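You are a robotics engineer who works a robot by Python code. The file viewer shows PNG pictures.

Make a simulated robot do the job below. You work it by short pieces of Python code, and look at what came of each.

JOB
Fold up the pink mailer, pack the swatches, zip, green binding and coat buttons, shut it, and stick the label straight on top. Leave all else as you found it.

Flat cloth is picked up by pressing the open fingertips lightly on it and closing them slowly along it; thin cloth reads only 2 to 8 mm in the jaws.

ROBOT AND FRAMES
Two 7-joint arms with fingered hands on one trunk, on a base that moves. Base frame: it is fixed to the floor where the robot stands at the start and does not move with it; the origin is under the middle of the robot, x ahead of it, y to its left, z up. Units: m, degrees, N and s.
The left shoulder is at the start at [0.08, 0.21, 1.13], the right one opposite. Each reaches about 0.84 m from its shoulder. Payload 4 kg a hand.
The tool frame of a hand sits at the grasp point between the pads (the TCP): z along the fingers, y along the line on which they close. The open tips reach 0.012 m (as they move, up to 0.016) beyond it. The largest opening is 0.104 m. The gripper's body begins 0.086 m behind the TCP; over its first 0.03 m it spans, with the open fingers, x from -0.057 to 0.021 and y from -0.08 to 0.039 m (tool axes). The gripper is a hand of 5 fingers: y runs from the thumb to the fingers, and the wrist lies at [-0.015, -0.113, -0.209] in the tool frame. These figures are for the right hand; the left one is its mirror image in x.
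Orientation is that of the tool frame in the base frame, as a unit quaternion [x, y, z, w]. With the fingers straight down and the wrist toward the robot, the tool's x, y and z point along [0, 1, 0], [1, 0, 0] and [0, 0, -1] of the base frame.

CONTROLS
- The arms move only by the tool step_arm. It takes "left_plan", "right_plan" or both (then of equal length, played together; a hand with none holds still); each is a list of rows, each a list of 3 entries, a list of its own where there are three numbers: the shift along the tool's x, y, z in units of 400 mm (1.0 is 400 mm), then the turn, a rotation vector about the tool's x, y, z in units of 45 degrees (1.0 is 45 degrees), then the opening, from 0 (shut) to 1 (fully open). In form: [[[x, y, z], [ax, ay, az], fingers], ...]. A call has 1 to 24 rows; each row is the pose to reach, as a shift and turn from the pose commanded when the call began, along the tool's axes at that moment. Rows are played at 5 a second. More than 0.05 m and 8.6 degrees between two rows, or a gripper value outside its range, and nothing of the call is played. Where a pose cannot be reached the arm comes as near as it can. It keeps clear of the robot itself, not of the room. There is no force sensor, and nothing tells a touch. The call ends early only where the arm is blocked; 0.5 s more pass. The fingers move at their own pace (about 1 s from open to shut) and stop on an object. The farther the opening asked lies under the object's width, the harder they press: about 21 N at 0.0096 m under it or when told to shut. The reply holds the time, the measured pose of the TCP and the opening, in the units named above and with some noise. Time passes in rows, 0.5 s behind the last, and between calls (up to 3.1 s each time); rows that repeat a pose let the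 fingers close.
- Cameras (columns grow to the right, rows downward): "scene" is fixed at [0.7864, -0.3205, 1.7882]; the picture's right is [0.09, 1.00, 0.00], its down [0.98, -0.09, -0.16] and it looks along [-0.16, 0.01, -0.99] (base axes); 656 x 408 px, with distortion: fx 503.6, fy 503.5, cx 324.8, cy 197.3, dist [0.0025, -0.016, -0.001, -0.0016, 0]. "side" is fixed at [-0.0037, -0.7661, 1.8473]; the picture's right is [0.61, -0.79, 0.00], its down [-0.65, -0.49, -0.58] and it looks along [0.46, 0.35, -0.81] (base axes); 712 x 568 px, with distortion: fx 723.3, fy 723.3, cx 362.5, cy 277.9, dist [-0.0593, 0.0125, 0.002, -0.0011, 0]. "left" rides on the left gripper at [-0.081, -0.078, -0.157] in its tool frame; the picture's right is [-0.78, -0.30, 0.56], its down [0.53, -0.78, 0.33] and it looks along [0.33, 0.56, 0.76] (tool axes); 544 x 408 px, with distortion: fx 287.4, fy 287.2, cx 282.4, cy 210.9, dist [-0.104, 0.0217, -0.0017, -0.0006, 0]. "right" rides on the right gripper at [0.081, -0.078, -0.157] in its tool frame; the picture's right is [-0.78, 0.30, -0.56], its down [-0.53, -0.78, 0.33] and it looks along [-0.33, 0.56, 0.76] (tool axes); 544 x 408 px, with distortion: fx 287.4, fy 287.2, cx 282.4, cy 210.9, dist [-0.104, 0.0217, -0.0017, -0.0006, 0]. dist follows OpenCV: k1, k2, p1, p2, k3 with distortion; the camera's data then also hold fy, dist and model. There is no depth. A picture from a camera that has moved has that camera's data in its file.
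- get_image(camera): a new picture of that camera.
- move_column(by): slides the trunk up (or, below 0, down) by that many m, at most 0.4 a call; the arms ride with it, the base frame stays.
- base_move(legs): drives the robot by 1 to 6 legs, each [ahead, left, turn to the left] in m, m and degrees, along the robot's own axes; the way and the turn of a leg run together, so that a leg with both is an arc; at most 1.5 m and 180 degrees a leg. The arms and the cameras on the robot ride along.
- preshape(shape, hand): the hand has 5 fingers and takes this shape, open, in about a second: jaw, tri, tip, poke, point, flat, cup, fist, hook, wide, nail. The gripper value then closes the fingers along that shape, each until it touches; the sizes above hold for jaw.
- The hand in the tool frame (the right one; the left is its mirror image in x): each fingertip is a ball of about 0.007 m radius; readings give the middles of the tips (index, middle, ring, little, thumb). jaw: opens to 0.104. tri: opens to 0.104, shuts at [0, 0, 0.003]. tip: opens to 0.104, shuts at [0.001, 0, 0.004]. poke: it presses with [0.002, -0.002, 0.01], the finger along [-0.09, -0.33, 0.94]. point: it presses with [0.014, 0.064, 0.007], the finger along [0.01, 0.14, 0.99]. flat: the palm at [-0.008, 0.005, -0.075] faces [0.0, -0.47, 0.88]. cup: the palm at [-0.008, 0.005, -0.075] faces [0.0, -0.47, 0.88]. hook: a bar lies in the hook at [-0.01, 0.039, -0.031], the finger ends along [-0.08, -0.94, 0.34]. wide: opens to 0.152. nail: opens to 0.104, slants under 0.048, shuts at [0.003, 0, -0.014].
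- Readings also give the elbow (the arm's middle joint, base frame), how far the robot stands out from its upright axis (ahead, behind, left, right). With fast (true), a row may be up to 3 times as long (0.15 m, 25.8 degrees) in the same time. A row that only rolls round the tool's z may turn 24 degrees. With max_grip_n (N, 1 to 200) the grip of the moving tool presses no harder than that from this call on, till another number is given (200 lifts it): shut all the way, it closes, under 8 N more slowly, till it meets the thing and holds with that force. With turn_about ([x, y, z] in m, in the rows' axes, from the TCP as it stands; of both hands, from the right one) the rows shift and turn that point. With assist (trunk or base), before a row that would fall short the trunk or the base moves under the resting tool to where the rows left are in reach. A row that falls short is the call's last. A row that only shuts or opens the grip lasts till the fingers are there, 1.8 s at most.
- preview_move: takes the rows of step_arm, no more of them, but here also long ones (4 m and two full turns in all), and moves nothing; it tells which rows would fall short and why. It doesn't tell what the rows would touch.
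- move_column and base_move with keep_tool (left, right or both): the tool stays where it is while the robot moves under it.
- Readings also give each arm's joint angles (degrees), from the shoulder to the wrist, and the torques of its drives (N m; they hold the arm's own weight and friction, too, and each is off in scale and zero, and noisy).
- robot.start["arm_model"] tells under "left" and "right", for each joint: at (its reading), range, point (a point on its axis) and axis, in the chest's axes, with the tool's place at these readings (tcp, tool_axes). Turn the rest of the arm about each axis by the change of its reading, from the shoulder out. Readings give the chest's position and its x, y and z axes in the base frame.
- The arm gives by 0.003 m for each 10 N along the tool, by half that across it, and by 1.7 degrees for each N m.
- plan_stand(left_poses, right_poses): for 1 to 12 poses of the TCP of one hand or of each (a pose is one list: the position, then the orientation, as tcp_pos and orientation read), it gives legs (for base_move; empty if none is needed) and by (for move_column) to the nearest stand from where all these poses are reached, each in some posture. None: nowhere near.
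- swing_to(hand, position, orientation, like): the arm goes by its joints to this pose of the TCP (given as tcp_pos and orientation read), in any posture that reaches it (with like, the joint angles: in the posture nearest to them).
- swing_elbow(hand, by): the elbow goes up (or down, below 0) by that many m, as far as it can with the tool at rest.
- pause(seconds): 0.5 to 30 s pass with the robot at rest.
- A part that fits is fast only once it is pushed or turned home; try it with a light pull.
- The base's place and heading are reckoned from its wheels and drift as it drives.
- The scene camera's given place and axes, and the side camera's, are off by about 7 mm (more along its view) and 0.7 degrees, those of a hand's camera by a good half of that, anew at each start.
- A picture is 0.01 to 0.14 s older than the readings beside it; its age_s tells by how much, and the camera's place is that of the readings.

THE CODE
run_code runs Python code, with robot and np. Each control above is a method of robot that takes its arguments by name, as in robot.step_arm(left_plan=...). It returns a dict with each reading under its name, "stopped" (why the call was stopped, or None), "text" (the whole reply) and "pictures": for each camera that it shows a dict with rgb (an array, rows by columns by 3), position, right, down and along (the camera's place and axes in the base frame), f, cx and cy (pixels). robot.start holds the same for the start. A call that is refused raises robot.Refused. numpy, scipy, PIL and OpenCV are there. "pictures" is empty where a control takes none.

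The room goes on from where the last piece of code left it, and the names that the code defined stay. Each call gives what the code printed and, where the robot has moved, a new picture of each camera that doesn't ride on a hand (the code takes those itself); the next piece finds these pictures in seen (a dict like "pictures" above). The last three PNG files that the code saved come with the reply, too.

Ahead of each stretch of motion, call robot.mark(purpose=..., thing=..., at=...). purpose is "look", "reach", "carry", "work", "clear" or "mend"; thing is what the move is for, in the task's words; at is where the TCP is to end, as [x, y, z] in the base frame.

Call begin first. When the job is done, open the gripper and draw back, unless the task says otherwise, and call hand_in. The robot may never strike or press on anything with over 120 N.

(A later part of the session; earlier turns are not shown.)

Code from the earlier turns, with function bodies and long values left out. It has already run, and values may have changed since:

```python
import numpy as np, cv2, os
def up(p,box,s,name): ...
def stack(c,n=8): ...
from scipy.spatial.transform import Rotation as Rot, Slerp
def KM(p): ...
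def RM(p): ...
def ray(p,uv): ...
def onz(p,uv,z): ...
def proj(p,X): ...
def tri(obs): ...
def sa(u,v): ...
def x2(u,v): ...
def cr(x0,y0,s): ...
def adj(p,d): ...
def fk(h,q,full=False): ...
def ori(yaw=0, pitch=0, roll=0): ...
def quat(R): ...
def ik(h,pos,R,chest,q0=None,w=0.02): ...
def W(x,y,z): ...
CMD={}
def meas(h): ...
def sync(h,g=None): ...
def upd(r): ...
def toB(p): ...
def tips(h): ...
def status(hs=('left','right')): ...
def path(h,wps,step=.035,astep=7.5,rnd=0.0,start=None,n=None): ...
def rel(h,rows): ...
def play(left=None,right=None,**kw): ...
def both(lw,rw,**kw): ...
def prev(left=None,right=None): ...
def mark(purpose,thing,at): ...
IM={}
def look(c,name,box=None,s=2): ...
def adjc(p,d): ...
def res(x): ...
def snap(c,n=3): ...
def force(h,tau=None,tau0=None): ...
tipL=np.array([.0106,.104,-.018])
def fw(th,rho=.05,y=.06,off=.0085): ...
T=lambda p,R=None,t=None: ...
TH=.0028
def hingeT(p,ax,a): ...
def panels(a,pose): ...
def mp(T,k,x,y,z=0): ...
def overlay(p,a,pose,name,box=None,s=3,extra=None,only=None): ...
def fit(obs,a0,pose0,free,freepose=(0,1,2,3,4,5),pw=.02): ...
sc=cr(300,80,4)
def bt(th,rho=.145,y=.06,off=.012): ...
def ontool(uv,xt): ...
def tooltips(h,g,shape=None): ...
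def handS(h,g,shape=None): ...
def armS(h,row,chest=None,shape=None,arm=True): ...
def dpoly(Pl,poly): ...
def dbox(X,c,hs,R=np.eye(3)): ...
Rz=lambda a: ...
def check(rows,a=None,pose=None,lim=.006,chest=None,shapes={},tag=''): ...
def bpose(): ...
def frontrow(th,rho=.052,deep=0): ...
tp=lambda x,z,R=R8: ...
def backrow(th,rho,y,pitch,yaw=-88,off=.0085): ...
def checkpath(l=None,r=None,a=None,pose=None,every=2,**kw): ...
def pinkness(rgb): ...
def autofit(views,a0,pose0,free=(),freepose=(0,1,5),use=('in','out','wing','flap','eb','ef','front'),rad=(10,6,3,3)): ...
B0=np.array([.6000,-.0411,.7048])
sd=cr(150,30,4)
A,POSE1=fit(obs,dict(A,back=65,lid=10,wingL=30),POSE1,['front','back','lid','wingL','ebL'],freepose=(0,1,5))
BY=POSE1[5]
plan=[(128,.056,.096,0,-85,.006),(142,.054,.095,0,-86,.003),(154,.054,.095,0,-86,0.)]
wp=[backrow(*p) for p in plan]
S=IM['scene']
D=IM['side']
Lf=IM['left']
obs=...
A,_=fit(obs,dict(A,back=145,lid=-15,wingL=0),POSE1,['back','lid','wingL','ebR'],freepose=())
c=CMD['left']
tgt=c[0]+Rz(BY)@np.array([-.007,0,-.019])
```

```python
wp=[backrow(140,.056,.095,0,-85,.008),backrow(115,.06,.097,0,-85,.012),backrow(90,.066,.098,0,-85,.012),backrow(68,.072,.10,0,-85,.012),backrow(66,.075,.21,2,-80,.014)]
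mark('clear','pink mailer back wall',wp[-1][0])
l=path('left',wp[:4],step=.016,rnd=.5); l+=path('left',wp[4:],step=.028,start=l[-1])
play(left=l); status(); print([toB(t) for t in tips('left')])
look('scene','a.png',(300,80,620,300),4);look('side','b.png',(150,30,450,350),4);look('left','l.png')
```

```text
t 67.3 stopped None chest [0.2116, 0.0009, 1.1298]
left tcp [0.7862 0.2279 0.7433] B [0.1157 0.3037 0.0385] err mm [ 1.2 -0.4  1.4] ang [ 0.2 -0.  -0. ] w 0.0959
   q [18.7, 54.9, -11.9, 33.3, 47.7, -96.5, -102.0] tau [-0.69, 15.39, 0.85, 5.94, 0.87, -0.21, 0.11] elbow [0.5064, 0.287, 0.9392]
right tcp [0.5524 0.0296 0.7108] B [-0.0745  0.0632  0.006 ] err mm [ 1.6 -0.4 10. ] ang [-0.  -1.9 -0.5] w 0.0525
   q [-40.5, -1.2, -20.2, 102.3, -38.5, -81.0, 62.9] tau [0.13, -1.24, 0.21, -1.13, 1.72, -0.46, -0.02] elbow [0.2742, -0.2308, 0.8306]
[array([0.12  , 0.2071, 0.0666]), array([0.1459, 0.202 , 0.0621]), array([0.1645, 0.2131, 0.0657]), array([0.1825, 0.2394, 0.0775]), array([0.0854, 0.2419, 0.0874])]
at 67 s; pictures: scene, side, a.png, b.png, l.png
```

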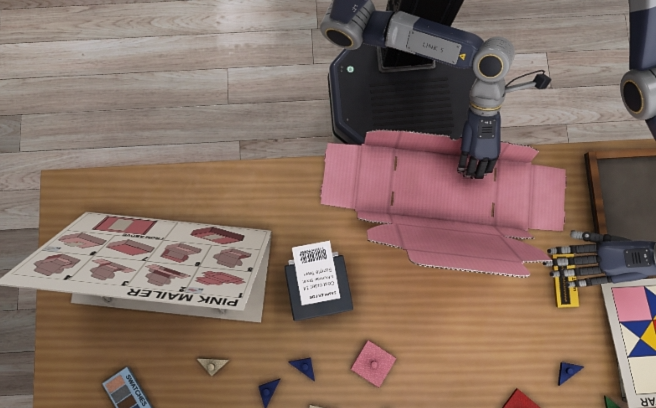

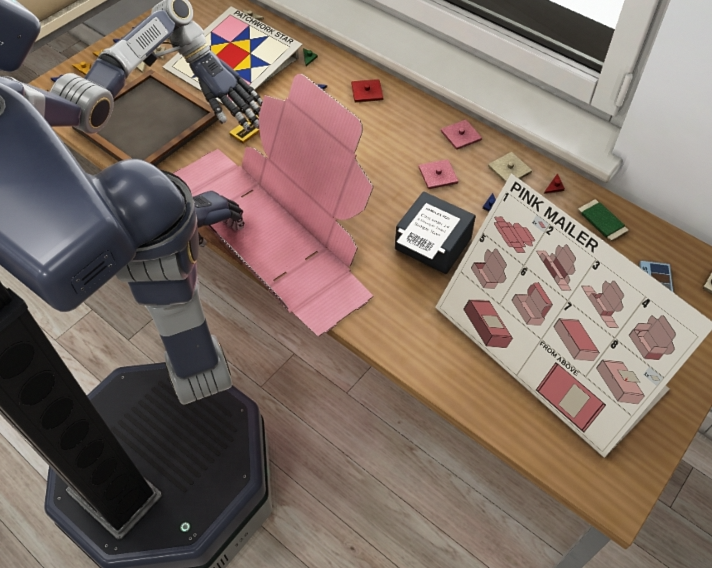

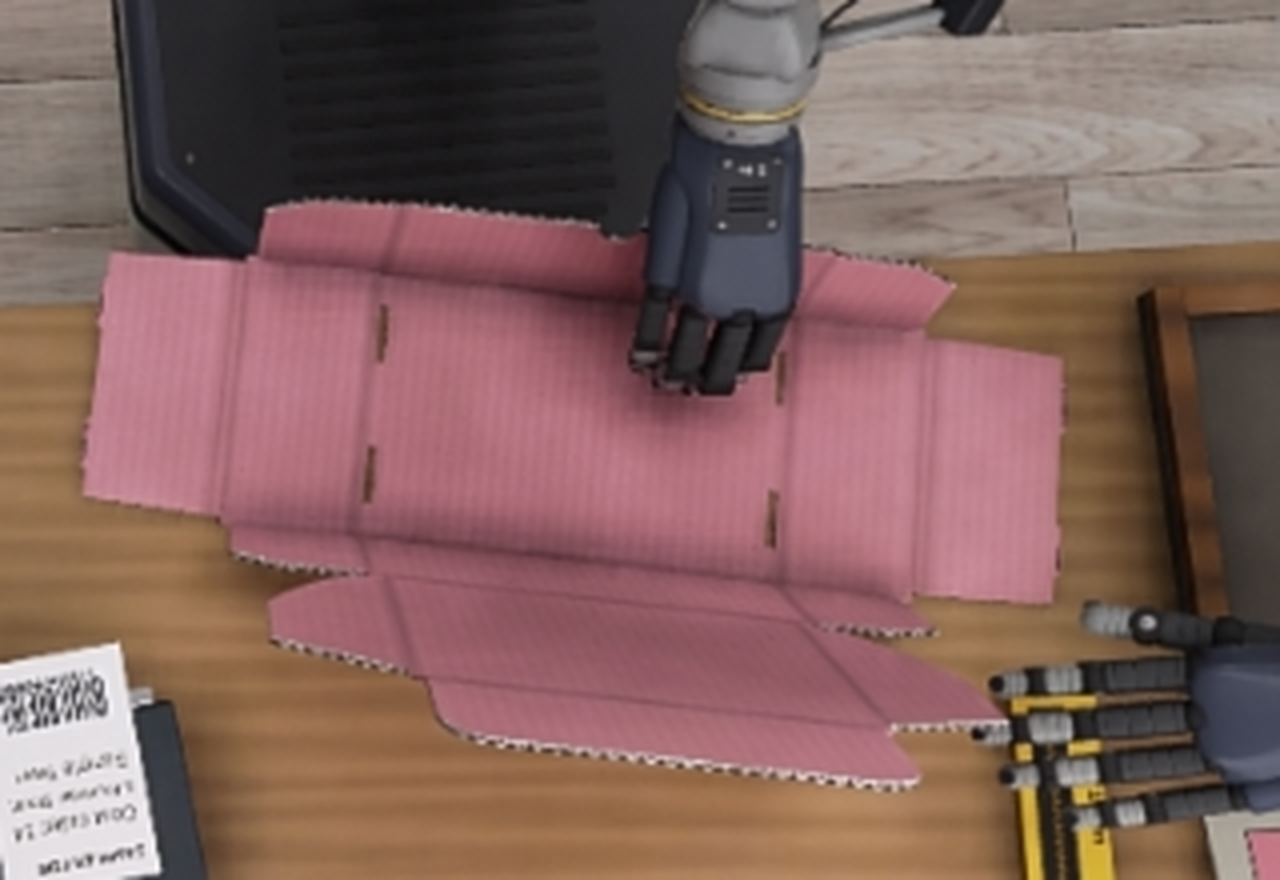

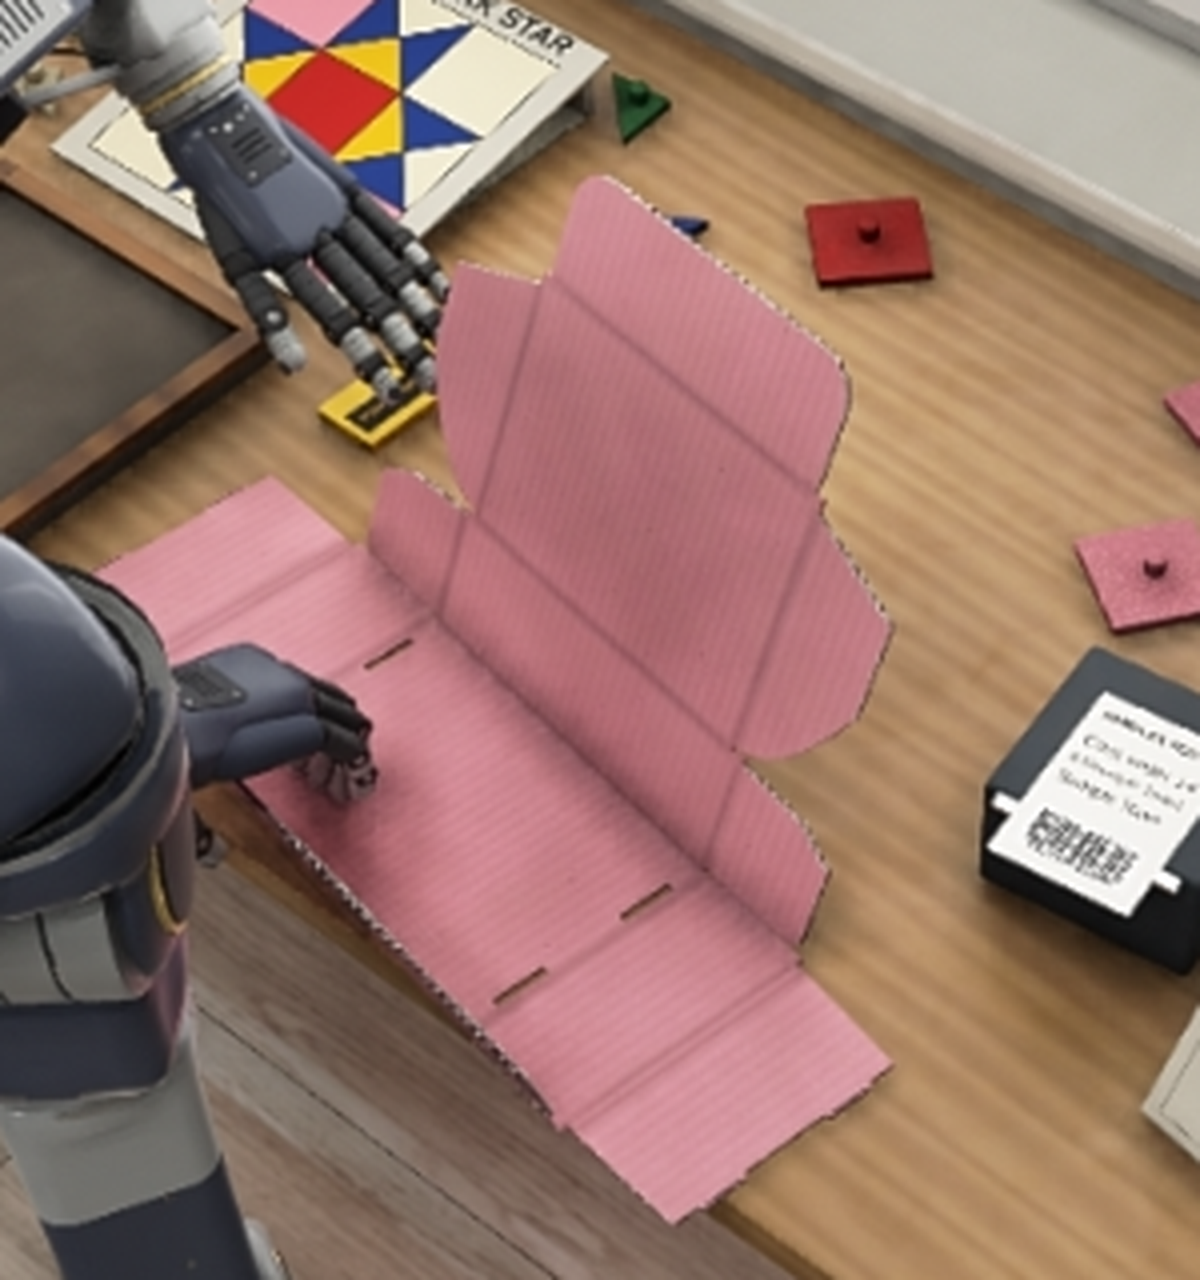

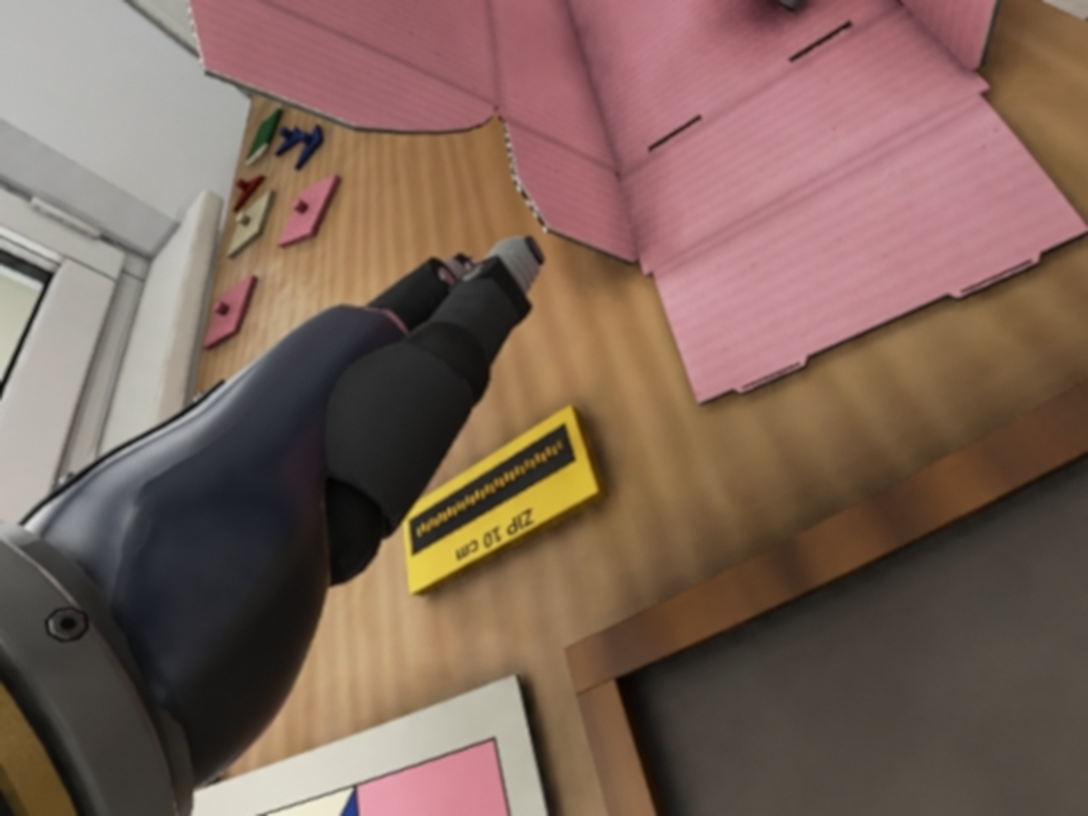

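```python
HZ=[-TH/2]
_src=None
def panels(a,pose):
    T0=np.eye(4);T0[:3,:3]=Rot.from_euler('xyz',pose[3:6],degrees=True).as_matrix();T0[:3,3]=pose[:3]
    hz=a.get('hz',-1.4)/1000;T={'base':T0};P={}
    P['base']=[(-.076,-.117),(.076,-.117),(.076,.117),(-.076,.117)]
    T['front']=T0@hingeT((-.076,0,hz),(0,1,0),a['front']);P['front']=[(-.076,-.1133),(-.145,-.1133),(-.145,-.012),(-.134,0),(-.145,.012),(-.145,.1133),(-.076,.1133)]
    T['back']=T0@hingeT((.076,0,hz),(0,-1,0),a['back']);P['back']=[(.076,-.1133),(.147,-.1133),(.147,.1133),(.076,.1133)]
    T['lid']=T['back']@hingeT((.147,0,hz),(0,-1,0),a['lid']);P['lid']=[(.147,-.104),(.29,-.104),(.29,.104),(.147,.104)]
    T['flap']=T['lid']@hingeT((.29,0,hz),(0,-1,0),a['flap']);P['flap']=[(.29,-.099),(.34,-.099),(.351,-.094),(.356,-.083),(.356,.083),(.351,.094),(.34,.099),(.29,.099)]
    for s,k in((1,'L'),(-1,'R')):
        M=lambda L:[(x,s*y) for x,y in L]
        T['ef'+k]=T['front']@hingeT((0,s*.1133,hz),(s,0,0),a['ef'+k]);P['ef'+k]=M([(-.078,.1133),(-.078,.1823),(-.127,.1823),(-.140,.159),(-.143,.1133)])
        T['eb'+k]=T['back']@hingeT((0,s*.1133,hz),(s,0,0),a['eb'+k]);P['eb'+k]=M([(.078,.1133),(.078,.1823),(.127,.1823),(.140,.159),(.143,.1133)])
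        T['wing'+k]=T['lid']@hingeT((0,s*.104,hz),(s,0,0),a['wing'+k]);P['wing'+k]=M([(.148,.104),(.154,.125),(.175,.146),(.208,.166),(.261,.166),(.284,.104)])
        T['out'+k]=T0@hingeT((0,s*.117,hz),(s,0,0),a['out'+k]);P['out'+k]=M([(-.0755,.117),(-.0755,.187),(.0755,.187),(.0755,.117)])
        T['rib'+k]=T['out'+k]@hingeT((0,s*.1865,hz),(s,0,0),a['rib'+k]);P['rib'+k]=M([(-.0715,.1865),(-.0715,.193),(.0715,.193),(.0715,.1865)])
        T['in'+k]=T['rib'+k]@hingeT((0,s*.193,hz),(s,0,0),a['in'+k]);P['in'+k]=M([(-.0715,.193),(-.0678,.262),(.0678,.262),(.0715,.193)])
        for j,xx in enumerate((-.039,.039)):
            T[f'slot{k}{j}']=T0;P[f'slot{k}{j}']=M([(xx-.0155,.107),(xx+.0155,.107),(xx+.0155,.1118),(xx-.0155,.1118)])
    return T,P
S=IM['scene'];D=IM['side'];Lf=IM['left']
obs=[(S,sc(1008,720),('wingL',.261,.166)),(S,sc(271,636),('wingR',.261,-.166)),(S,sc(937,631),('ebL',.127,.1823)),(S,sc(957,285),('efL',-.127,.1823)),(S,sc(771,519),('base',.039,.1094)),(S,sc(370,473),('base',.039,-.1094)),(S,sc(383,332),('base',-.039,-.1094)),
(D,sd(891,627),('wingR',.261,-.166)),(D,sd(457,264),('wingL',.261,.166)),(D,sd(829,873),('ebR',.127,-.1823)),(D,sd(387,469),('ebL',.127,.1823)),(D,sd(821,499),('lid',.29,-.104)),(D,sd(734,749),('lid',.147,-.104)),(D,sd(646,901),('base',.039,-.1094)),
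(Lf,x2(205,70),('wingL',.261,.166)),(Lf,x2(546,228),('ebL',.127,.1823)),(Lf,x2(497,111),('lid',.147,.104)),(Lf,x2(675,133),('base',.039,.1094))]
A,POSE1=fit(obs,dict(A,back=72,lid=-5,wingL=0,ebR=0,hz=-1.4),POSE1,['front','back','lid','wingL','ebL','ebR','hz'],freepose=(0,1,5))
```

```text
{'front': np.float64(72.6), 'back': np.float64(66.7), 'lid': np.float64(0.9), 'wingL': np.float64(-0.5), 'ebL': np.float64(1.7), 'ebR': np.float64(-0.0), 'hz': np.float64(0.7)} [  0.6135  -0.0455   0.7055   0.       0.     -12.0931] res [1.6 0.2 0.7 0.3 0.8 0.1 0.6 0.1 1.5 0.  0.6 0.1 1.  0.4 0.9 2.3 0.6 1.4]
at 67 s; pictures: none, as the robot has not moved
```

```python
A['hz']=0.;B0[:2]=POSE1[:2];BY=POSE1[5]
Rg=ori(BY+4.6,10); g0=W(-.090,.065,.047)
mark('reach','pink mailer front wall',g0)
play(right=path('right',[(W(-.076,.064,.03),None,.42),(g0,Rg,.2)],step=.015,rnd=.5)+[[g0,Rg,0]],max_grip_n=10)
B0=np.array([.571,-.035,.7048]);BY=-2.
g1=W(-.090,.065,.047); mark('carry','pink mailer',g1)
play(right=path('right',[(g1,ori(BY+4.6,10),0)],step=.011,astep=2)); status(['right'])
S=snap('scene');D=snap('side')
A,POSE1=autofit([S,D],A,np.r_[B0[:2],.7055,0,0,BY],['back'],(0,1,5),use=('in','out','wing','flap','eb'))
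overlay(S,A,POSE1,'a.png',(300,80,620,300),s=4);overlay(snap('right'),A,POSE1,'r.png',s=2)
```

```text
t 71.7 stopped None chest [0.2115, 0.0, 1.1291]
right tcp [0.4828 0.0332 0.7519] B [-0.0905  0.0651  0.0471] err mm [-0.5  0.1  0.1] ang [-0.1 -0.3 -0.2] w 0.0
   q [-48.1, -7.8, -27.9, 113.1, -48.4, -88.6, 66.2] tau [0.15, 2.01, 0.11, 5.66, -0.44, 0.21, -0.05] elbow [0.2591, -0.2594, 0.8368]
{'back': 62.3} [ 0.5704 -0.0387  0.7055  0.      0.     -3.7372] n 187 med 0.61
at 72 s; pictures: scene, side, a.png, r.png
```

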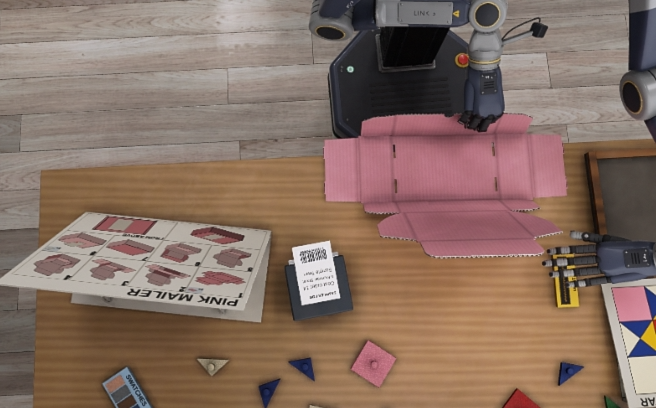

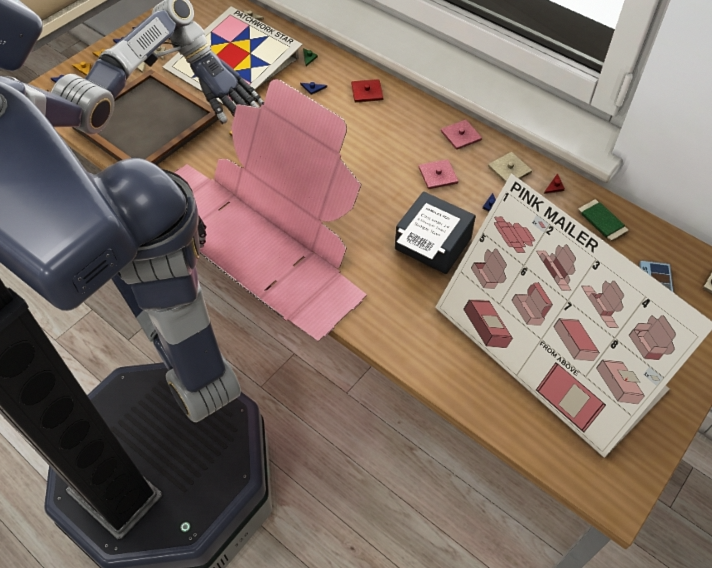

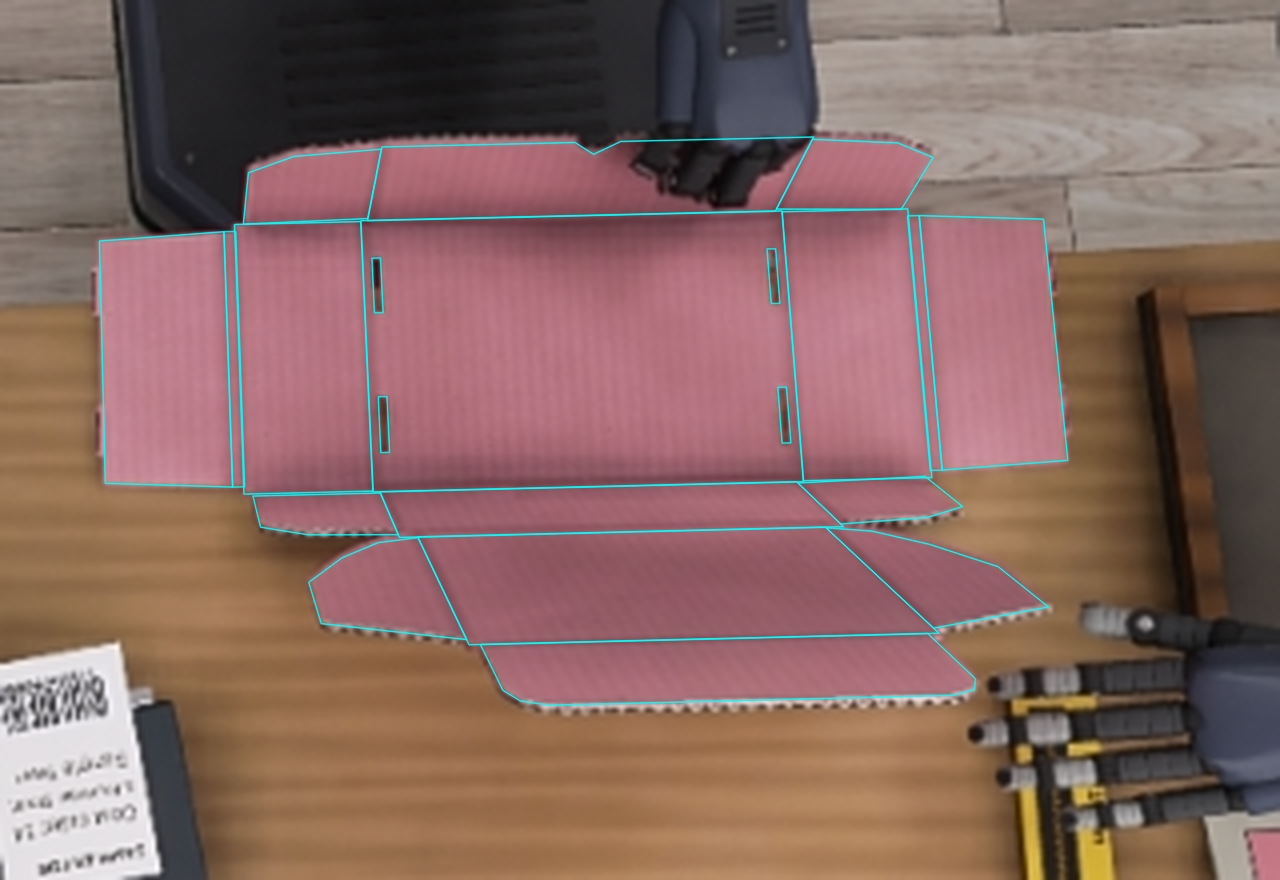

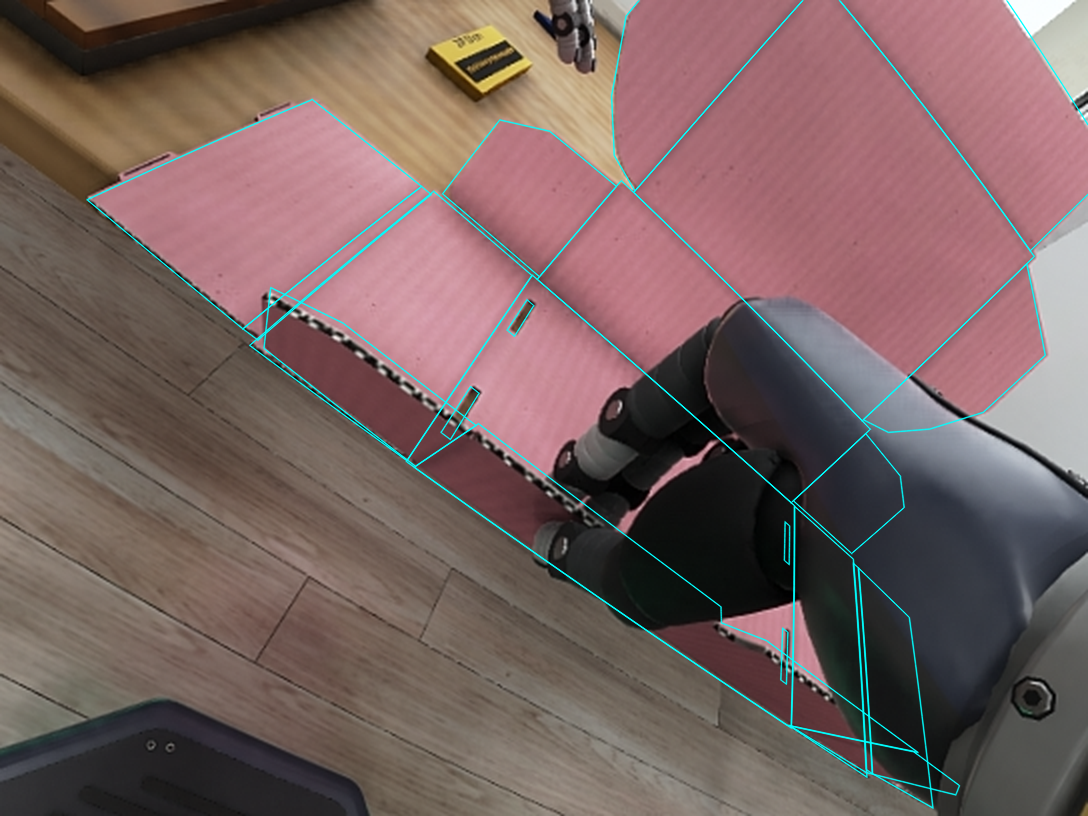

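```python
B0[:2]=POSE1[:2];BY=POSE1[5];A.update(front=69,back=61,lid=0,wingL=0,ebL=0,ebR=0,efL=0,efR=0)
def touch(h,row,a,pan,n,pose=None,shape=None,deep=0.,parts=None):
    T_,P=panels(a,bpose() if pose is None else pose); S,N,_=armS(h,row,shape=shape,arm=False)
    if parts: S=S[[any(x.startswith(q) for q in parts) for x in N]]
    for s in np.arange(.04,-.03,-.0005):
        if (dpoly((S[:,:3]+n*s-T_[pan][:3,3])@T_[pan][:3,:3],P[pan])-S[:,3]).min()<=0: break
    return [row[0]+n*(s-deep),row[1],row[2]]
def earrow(h,which,phi,yaw,pitch,rho=.05,aa=.03,beta=None,deep=0.,shape='flat'):
    s=1 if h=='left' else -1;k=which+('L' if s>0 else 'R');w='back' if which=='eb' else 'front'
    a=dict(A);a[k]=phi
    if beta is not None: a[w]=beta
    T_,P=panels(a,bpose());X=mp(T_,k,(.076+aa)*(1 if which=='eb' else -1),s*(.1133+rho),-.01);n=-T_[k][:3,2]
    R=ori(BY+s*yaw,pitch);row=[X-R@(tipL*[s,1,1]),R,1.]
    return touch(h,row,a,k,n,shape=shape,deep=deep),a
holdR=[W(0,-.045,.009),ori(BY+80),.9]
EB=[(0,-75,5,.042,61),(25,-75,5,.042,63),(50,-70,2,.042,65),(75,-62,0,.044,63),(100,-50,-5,.046,59),(125,-38,-10,.048,54),(148,-28,-14,.05,50)]
EF=[(0,-50,5,.04,69),(25,-55,5,.042,72),(50,-62,3,.044,73),(75,-72,0,.044,71),(100,-82,0,.042,67),(125,-88,0,.04,62),(150,-88,0,.036,58)]
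for nm,L in(('eb',EB),('ef',EF)):
    for phi,yw,pt,rho,be in L:
        row,a=earrow('left',nm,phi,yw,pt,rho,beta=be); check({'left':row,'right':holdR},a,bpose(),tag=f'{nm}{phi} {toB(row[0]+row[1]@tipL).round(3)}',lim=.004)
```

```text
eb0 [0.129 0.155 0.005] l/table:middleTip+0,indexTip+3,ringTip+3 | l/ebL:index-0 | r/table:middleTip+1,indexTip+2,thumbTip+3 | r/base:middleTip-2,indexTip-1,thumbTip-0,ringTip+2 | hands indexTip-ring 155
eb25 [0.097 0.164 0.023] l/ebL:index-0,indexTip+1 | r/table:middleTip+1,indexTip+2,thumbTip+3 | r/base:middleTip-2,indexTip-1,thumbTip-0,ringTip+2 | hands indexTip-middle 150
eb50 [0.073 0.158 0.035] l/ebL:indexTip-0,index+3 | r/table:middleTip+1,indexTip+2,thumbTip+3 | r/base:middleTip-2,indexTip-1,thumbTip-0,ringTip+2 | hands indexTip-middle 136
eb75 [0.056 0.141 0.044] l/ebL:indexTip-0 | r/table:middleTip+1,indexTip+2,thumbTip+3 | r/base:middleTip-2,indexTip-1,thumbTip-0,ringTip+2 | hands indexTip-middle 114
eb100 [0.051 0.118 0.05 ] l/ebL:indexTip-0,middleTip+3 | r/table:middleTip+1,indexTip+2,thumbTip+3 | r/base:middleTip-2,indexTip-1,thumbTip-0,ringTip+2 | hands indexTip-middle 86
eb125 [0.057 0.094 0.051] l/ebL:middleTip-0,indexTip+2 | r/table:middleTip+1,indexTip+2,thumbTip+3 | r/base:middleTip-2,indexTip-1,thumbTip-0,ringTip+2 | hands indexTip-middle 59
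eb148 [0.069 0.076 0.045] l/ebL:middleTip-0 | r/table:middleTip+1,indexTip+2,thumbTip+3 | r/base:middleTip-2,indexTip-1,thumbTip-0,ringTip+2 | hands thumbTip-middle 34
ef0 [-0.105  0.153  0.021] l/efL:ringTip-0,ring+4 | r/table:middleTip+1,indexTip+2,thumbTip+3 | r/base:middleTip-2,indexTip-1,thumbTip-0,ringTip+2 | hands middleTip-index 166
ef25 [-0.079  0.157  0.031] l/efL:ringTip-0,middleTip+3 | r/table:middleTip+1,indexTip+2,thumbTip+3 | r/base:middleTip-2,indexTip-1,thumbTip-0,ringTip+2 | hands middleTip-index 155
ef50 [-0.058  0.149  0.037] l/efL:middleTip-0 | r/table:middleTip+1,indexTip+2,thumbTip+3 | r/base:middleTip-2,indexTip-1,thumbTip-0,ringTip+2 | hands middleTip-index 140
ef75 [-0.048  0.134  0.041] l/efL:middleTip-0 | r/table:middleTip+1,indexTip+2,thumbTip+3 | r/base:middleTip-2,indexTip-1,thumbTip-0,ringTip+2 | hands middleTip-index 122
ef100 [-0.048  0.115  0.044] left IK [  23.   -3.   -2.  111.   39. -114.  -92.] 0.0 0.0 | l/efL:middleTip-0,indexTip+3 | r/table:middleTip+1,indexTip+2,thumbTip+3 | r/base:middleTip-2,indexTip-1,thumbTip-0,ringTip+2 | hands middleTip-index 106
ef125 [-0.055  0.101  0.045] l/efL:indexTip-0,middleTip+3 | r/table:middleTip+1,indexTip+2,thumbTip+3 | r/base:middleTip-2,indexTip-1,thumbTip-0,ringTip+2 | hands middleTip-index 96
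ef150 [-0.062  0.092  0.044] l/efL:indexTip-0 | r/table:middleTip+1,indexTip+2,thumbTip+3 | r/base:middleTip-2,indexTip-1,thumbTip-0,ringTip+2 | hands ringTip-index 91
at 72 s; pictures: none, as the robot has not moved
```

```python
def sidegeo(th0,phi):
    d=lambda a:np.array([np.cos(np.radians(a)),np.sin(np.radians(a))]);n=lambda a:np.array([np.sin(np.radians(a)),-np.cos(np.radians(a))])
    h0=np.array([.117,0]);h1=h0+.0695*d(th0);h2=h1+.0065*d(th0+phi/2)
    return (lambda s,o=.010:h0+s*d(th0)+o*n(th0)),(lambda r,o=.010:h2+r*d(th0+phi)+o*n(th0+phi))
def jawrow(h,f,pitch,dist,x=-.008,yaw=90):
    s=1 if h=='left' else -1;g=(dist-.015)/.104;R=ori(BY-s*yaw,pitch);t=tooltips(h,g,'jaw')
    ft=np.array([0,t[1,1],t[1,2]])
    return [W(x,s*f[0],f[1])-R@ft,R,g]
def sideA(h,th0,phi,**k):
    a=dict(A,**k);kk='L' if h=='left' else 'R';a['out'+kk]=th0;a['rib'+kk]=a['in'+kk]=phi/2;return a
ROLL=[(36,25,45,.069),(55,45,48,.069),(68,70,48,.069),(82,80,40,.069),(90,90,30,.069),(90,135,7,.055),(90,178,0,.028)]
def earhold(h,roll=35,x=.03,z=.014,g=0.,pitch=0):
    s=1 if h=='left' else -1
    R=Rz(BY)@Rot.from_euler('y',-roll,degrees=True).as_matrix()@ori(-s*90,pitch)
    return [W(x,s*.115,z),R,g]
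for ch in([.21,0,1.13],[.21,0,1.2],[.15,0,1.17]):
    print(ch)
    for th0,phi,pt,d in ROLL:
        row=jawrow('right',sidegeo(th0,phi)[1](.045),pt,d); print('  ',th0,phi,ik('right',*row[:2],np.array(ch))[:3],ik('left',*jawrow('left',sidegeo(th0,phi)[1](.045),pt,d)[:2],np.array(ch))[:3])
    print('  hold',ik('left',*earhold('left')[:2],np.array(ch)))
for th0,phi,pt,d in ROLL:
    a=sideA('right',th0,phi,front=88,back=88,efL=90,ebL=90,efR=90,ebR=90,outL=28,ribL=8,inL=8)
    check({'right':jawrow('right',sidegeo(th0,phi)[1](.045),pt,d),'left':earhold('left')},a,bpose(),shapes={'left':'jaw'},tag=(th0,phi),lim=.004,chest=[.21,0,1.2])
```

```text
[0.21, 0, 1.13]
   36 25 (array([  84.,   31.,  -64.,   63.,  105., -114., -105.]), np.float64(0.0), np.float64(0.0)) (array([  63.,   25.,  -46.,   64.,   95., -114., -102.]), np.float64(0.0), np.float64(0.0))
   55 45 (array([ -89.,  -30.,  105.,   73.,  112., -107.,  -99.]), np.float64(0.0), np.float64(0.0)) (array([  53.,   17.,  -34.,   74.,   93., -114.,  -95.]), np.float64(0.0), np.float64(0.0))
   68 70 (array([  78.,   14.,  -51.,   79.,   94., -114.,  -94.]), np.float64(0.0), np.float64(0.0)) (array([  26.,   11.,   -5.,   78.,   85., -114.,  -93.]), np.float64(0.0), np.float64(0.0))
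   82 80 (array([  60.,    8.,  -32.,   87.,   82., -114.,  -91.]), np.float64(0.1), np.float64(0.0)) (array([   8.,    8.,    8.,   85.,   76., -110.,  -91.]), np.float64(0.0), np.float64(0.0))
   90 90 (array([  25.,    5.,    1.,   94.,   69., -114.,  -89.]), np.float64(0.0), np.float64(0.0)) (array([   6.,    8.,    4.,   92.,   68., -106.,  -86.]), np.float64(0.0), np.float64(0.0))
   90 135 (array([   7.,    5.,    7.,  104.,   46., -111.,  -84.]), np.float64(0.0), np.float64(0.0)) (array([   3.,    9.,   -5.,  100.,   47., -104.,  -77.]), np.float64(0.0), np.float64(0.0))
   90 178 (array([   6.,    4.,    6.,  104.,   39., -109.,  -85.]), np.float64(0.0), np.float64(0.0)) (array([   2.,    9.,   -7.,   99.,   39., -103.,  -77.]), np.float64(0.0), np.float64(0.0))
  hold (array([  -4.,  -11.,   -0.,  108.,   40.,  -68., -107.]), np.float64(0.0), np.float64(0.0), array([0.21, 0.21, 0.84]))
[0.21, 0, 1.2]
   36 25 (array([  75.,   30.,  -56.,   46.,   96., -114., -120.]), np.float64(0.0), np.float64(0.0)) (array([  52.,   24.,  -33.,   48.,   85., -114., -117.]), np.float64(0.0), np.float64(0.0))
   55 45 (array([  77.,   22.,  -53.,   59.,   94., -114., -111.]), np.float64(0.0), np.float64(0.0)) (array([  45.,   17.,  -25.,   59.,   84., -114., -109.]), np.float64(0.0), np.float64(0.0))
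   68 70 (array([  67.,   13.,  -40.,   65.,   86., -114., -109.]), np.float64(0.0), np.float64(0.0)) (array([  15.,   12.,    9.,   64.,   76., -114., -108.]), np.float64(0.0), np.float64(0.0))
   82 80 (array([  31.,    6.,    0.,   74.,   71., -114., -107.]), np.float64(0.0), np.float64(0.0)) (array([   8.,    8.,    9.,   72.,   72., -107., -104.]), np.float64(0.0), np.float64(0.0))
   90 90 (array([  12.,    4.,   15.,   83.,   63., -109., -103.]), np.float64(0.0), np.float64(0.0)) (array([   6.,    6.,    3.,   80.,   65., -101.,  -99.]), np.float64(0.0), np.float64(0.0))
   90 135 (array([   6.,    1.,    8.,   94.,   44., -101.,  -94.]), np.float64(0.0), np.float64(0.0)) (array([  2.,   5.,  -5.,  90.,  45., -94., -87.]), np.float64(0.0), np.float64(0.0))
   90 178 (array([  5.,   0.,   6.,  94.,  37., -98., -93.]), np.float64(0.0), np.float64(0.0)) (array([  2.,   5.,  -7.,  89.,  38., -93., -86.]), np.float64(0.0), np.float64(0.0))
  hold (array([  -4.,  -12.,   -0.,   96.,   45.,  -58., -117.]), np.float64(0.0), np.float64(0.0), array([0.21, 0.22, 0.91]))
[0.15, 0, 1.17]
   36 25 (array([  58.,   35.,  -39.,   41.,   93., -114., -116.]), np.float64(0.0), np.float64(0.0)) (array([  37.,   33.,  -18.,   39.,   82., -114., -115.]), np.float64(0.0), np.float64(0.0))
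   55 45 (array([  54.,   27.,  -30.,   53.,   92., -114., -106.]), np.float64(0.0), np.float64(0.0)) (array([  28.,   26.,   -7.,   51.,   82., -114., -106.]), np.float64(0.0), np.float64(0.0))
   68 70 (array([  38.,   20.,  -10.,   60.,   83., -114., -104.]), np.float64(0.0), np.float64(0.0)) (array([   8.,   23.,   16.,   56.,   73., -114., -105.]), np.float64(0.0), np.float64(0.0))
   82 80 (array([  14.,   17.,   17.,   69.,   69., -114., -102.]), np.float64(0.0), np.float64(0.0)) (array([   4.,   20.,   13.,   65.,   70., -108., -100.]), np.float64(0.0), np.float64(0.0))
   90 90 (array([   8.,   15.,   17.,   77.,   62., -110.,  -98.]), np.float64(0.0), np.float64(0.0)) (array([   3.,   18.,    7.,   72.,   64., -102.,  -95.]), np.float64(0.0), np.float64(0.0))
   90 135 (array([   6.,   13.,    6.,   87.,   44., -103.,  -89.]), np.float64(0.0), np.float64(0.0)) (array([  2.,  18.,  -5.,  81.,  46., -97., -84.]), np.float64(0.0), np.float64(0.0))
   90 178 (array([   6.,   13.,    3.,   87.,   37., -101.,  -89.]), np.float64(0.0), np.float64(0.0)) (array([  2.,  18.,  -7.,  81.,  39., -96., -83.]), np.float64(0.0), np.float64(0.0))
  hold (array([   2.,    0.,   -5.,   91.,   42.,  -64., -112.]), np.float64(0.0), np.float64(0.0), array([0.21, 0.21, 0.87]))
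(36, 25) r/inR:middle-6,ring-3,index-2,middleTip+0 | l/table:indexTip+3 | l/base:indexTip+0 | l/efL:palm+2 | l/ebL:middleTip-2,indexTip-2,ringTip-1,thumbTip-0 | l/outL:thumbTip+0,thumb+4 | hands middleTip-middle 272
(55, 45) r/inR:middleTip+0,indexTip+1,ringTip+3 | l/table:indexTip+3 | l/base:indexTip+0 | l/efL:palm+2 | l/ebL:middleTip-2,indexTip-2,ringTip-1,thumbTip-0 | l/outL:thumbTip+0,thumb+4 | hands middleTip-middle 229
(68, 70) r/inR:middleTip+0,indexTip+1 | l/table:indexTip+3 | l/base:indexTip+0 | l/efL:palm+2 | l/ebL:middleTip-2,indexTip-2,ringTip-1,thumbTip-0 | l/outL:thumbTip+0,thumb+4 | hands middleTip-middle 184
(82, 80) r/outR:thumbTip+3 | r/inR:middleTip+0,indexTip+1 | l/table:indexTip+3 | l/base:indexTip+0 | l/efL:palm+2 | l/ebL:middleTip-2,indexTip-2,ringTip-1,thumbTip-0 | l/outL:thumbTip+0,thumb+4 | hands middleTip-middle 151
(90, 90) r/outR:thumbTip+1 | r/inR:middleTip+0,indexTip+1 | l/table:indexTip+3 | l/base:indexTip+0 | l/efL:palm+2 | l/ebL:middleTip-2,indexTip-2,ringTip-1,thumbTip-0 | l/outL:thumbTip+0,thumb+4 | hands middleTip-middle 133
(90, 135) r/efR:thumbTip+4 | r/outR:thumbTip+0 | r/inR:middleTip+0,indexTip+0,ringTip+3 | l/table:indexTip+3 | l/base:indexTip+0 | l/efL:palm+2 | l/ebL:middleTip-2,indexTip-2,ringTip-1,thumbTip-0 | l/outL:thumbTip+0,thumb+4 | hands middle-middle 121
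(90, 178) r/efR:thumbTip+4 | r/outR:thumbTip+0 | r/inR:middleTip+0,indexTip+0,ringTip+1,littleTip+3 | l/table:indexTip+3 | l/base:indexTip+0 | l/efL:palm+2 | l/ebL:middleTip-2,indexTip-2,ringTip-1,thumbTip-0 | l/outL:thumbTip+0,thumb+4 | hands middle-middle 134
at 72 s; pictures: none, as the robot has not moved
```

```python
c=CMD['right']
mark('reach','pink mailer base',holdR[0])
play(right=[[c[0],c[1],.4]],max_grip_n=200)
upd(robot.move_column(by=.05,keep_tool='left')); sync('left');sync('right'); status()
EB=[(0,-75,5,.042,61,.05),(25,-75,5,.042,63,.04),(50,-70,2,.042,65,.03),(75,-62,0,.044,63,.028),(100,-50,-5,.046,59,.028),(125,-38,-10,.048,54,.028),(148,-28,-14,.05,50,.028)]
eb=[earrow('left','eb',phi,yw,pt,rho,aa,beta=be)[0] for phi,yw,pt,rho,be,aa in EB]
st=[eb[0][0]+[.014,0,0],eb[0][1],1.]
hR=[W(0,-.045,-.005),holdR[1],.9]
r_=path('right',[(W(-.06,.03,.105),ori(BY+20,5),.5),(W(-.005,-.04,.08),ori(BY+72),.85),(W(0,-.045,.018),holdR[1],.9)],step=.025,rnd=1.)+[[W(0,-.045,.006),holdR[1],.9],hR]
l=path('left',[(st[0]+[.012,.03,.012],),st],n=len(r_),rnd=1.)
checkpath(l,r_[:-2],A,bpose(),lim=.004); prev(l,r_)
```

```text
t 74.6 stopped None chest [0.213, 0.0006, 1.1797]
left tcp [0.7876 0.2277 0.7425] B [0.1994 0.28   0.0377] err mm [0. 0. 0.] ang [0. 0. 0.] w 0.0959
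   q [17.8, 55.3, -13.1, 23.1, 48.5, -89.0, -108.4] tau [-0.6, 15.14, 0.93, 5.83, 0.91, -0.46, 0.1] elbow [0.5108, 0.2844, 0.9929]
right tcp [0.4833 0.0349 0.802 ] B [-0.0917  0.0678  0.0972] err mm [0. 0. 0.] ang [0. 0. 0.] w 0.0396
   q [-48.2, -7.7, -27.8, 113.1, -48.3, -88.8, 66.3] tau [0.23, 2.66, -0.28, 5.85, -0.59, 0.22, 0.0] elbow [0.2556, -0.259, 0.8855]
0 hands forearm-cam 165
2 hands forearm-cam 200
4 hands indexTip-middle 210
6 hands indexTip-middle 198
8 hands indexTip-ringTip 191
10 hands indexTip-ring 178
12 hands indexTip-littleTip 168
13 hands indexTip-littleTip 165
left every row is in reach
left fingertips at the last pose, as now bent (base frame): [[0.708, 0.111, 0.733], [0.733, 0.105, 0.73], [0.753, 0.118, 0.733], [0.77, 0.145, 0.744], [0.673, 0.145, 0.752]]
right every row is in reach
right fingertips at the last pose, as now bent (base frame): [[0.569, -0.055, 0.694], [0.584, -0.059, 0.694], [0.602, -0.062, 0.698], [0.617, -0.064, 0.71], [0.561, -0.112, 0.695]]
at 75 s; pictures: scene, side
```

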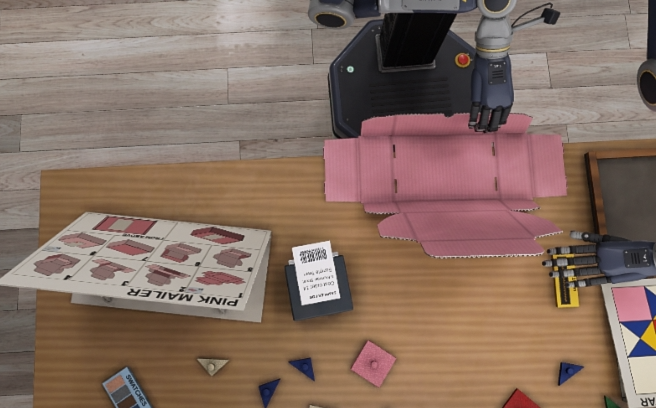

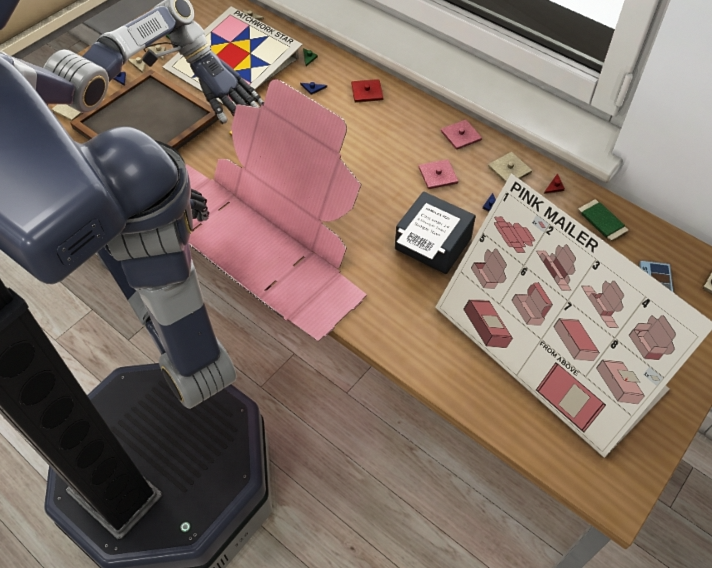

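```python
play(l,r_); status(['right']); print([toB(t) for t in tips('right')])
mark('work','pink mailer left back ear',eb[-1][0])
play(left=path('left',eb,step=.014,astep=6,rnd=.6)); status(['left']); print([toB(t) for t in tips('left')])
look('scene','a.png',(300,60,620,280),4);look('right','r.png');look('left','l.png')
```

```text
t 77.9 stopped None chest [0.209, 0.0007, 1.1799]
right tcp [ 0.5698 -0.081   0.7124] B [ 0.0021 -0.0422  0.0076] err mm [ 2.3  2.6 12.6] ang [ 1.2 -0.6  0.4] w 0.0929
   q [-29.8, -2.4, 26.5, 95.5, 37.9, -82.2, -75.1] tau [0.28, -2.71, 0.52, -2.27, -1.97, 0.02, -0.36] elbow [0.2583, -0.2156, 0.8833]
[array([0.0059, 0.0122, 0.0055]), array([0.0204, 0.0068, 0.006 ]), array([0.0392, 0.0066, 0.0073]), array([0.0528, 0.0022, 0.026 ]), array([-0.007 , -0.098 ,  0.0044])]
t 82.3 stopped None chest [0.2068, 0.0002, 1.1796]
left tcp [0.5448 0.0769 0.7573] B [-0.0331  0.1137  0.0525] err mm [-2.9 -2.1  1.1] ang [ 0.1 -0.3  0.2] w 0.0959
   q [14.2, -7.4, -33.6, 112.5, 0.9, -83.6, -13.1] tau [0.01, 2.38, -0.37, 6.4, 0.38, 0.72, -0.02] elbow [0.2317, 0.2073, 0.8851]
[array([0.0494, 0.0563, 0.0546]), array([0.0677, 0.0715, 0.0471]), array([0.0717, 0.0951, 0.0524]), array([0.0655, 0.1235, 0.0701]), array([0.007 , 0.0466, 0.0844])]
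at 82 s; pictures: scene, side, a.png, r.png, l.png
```

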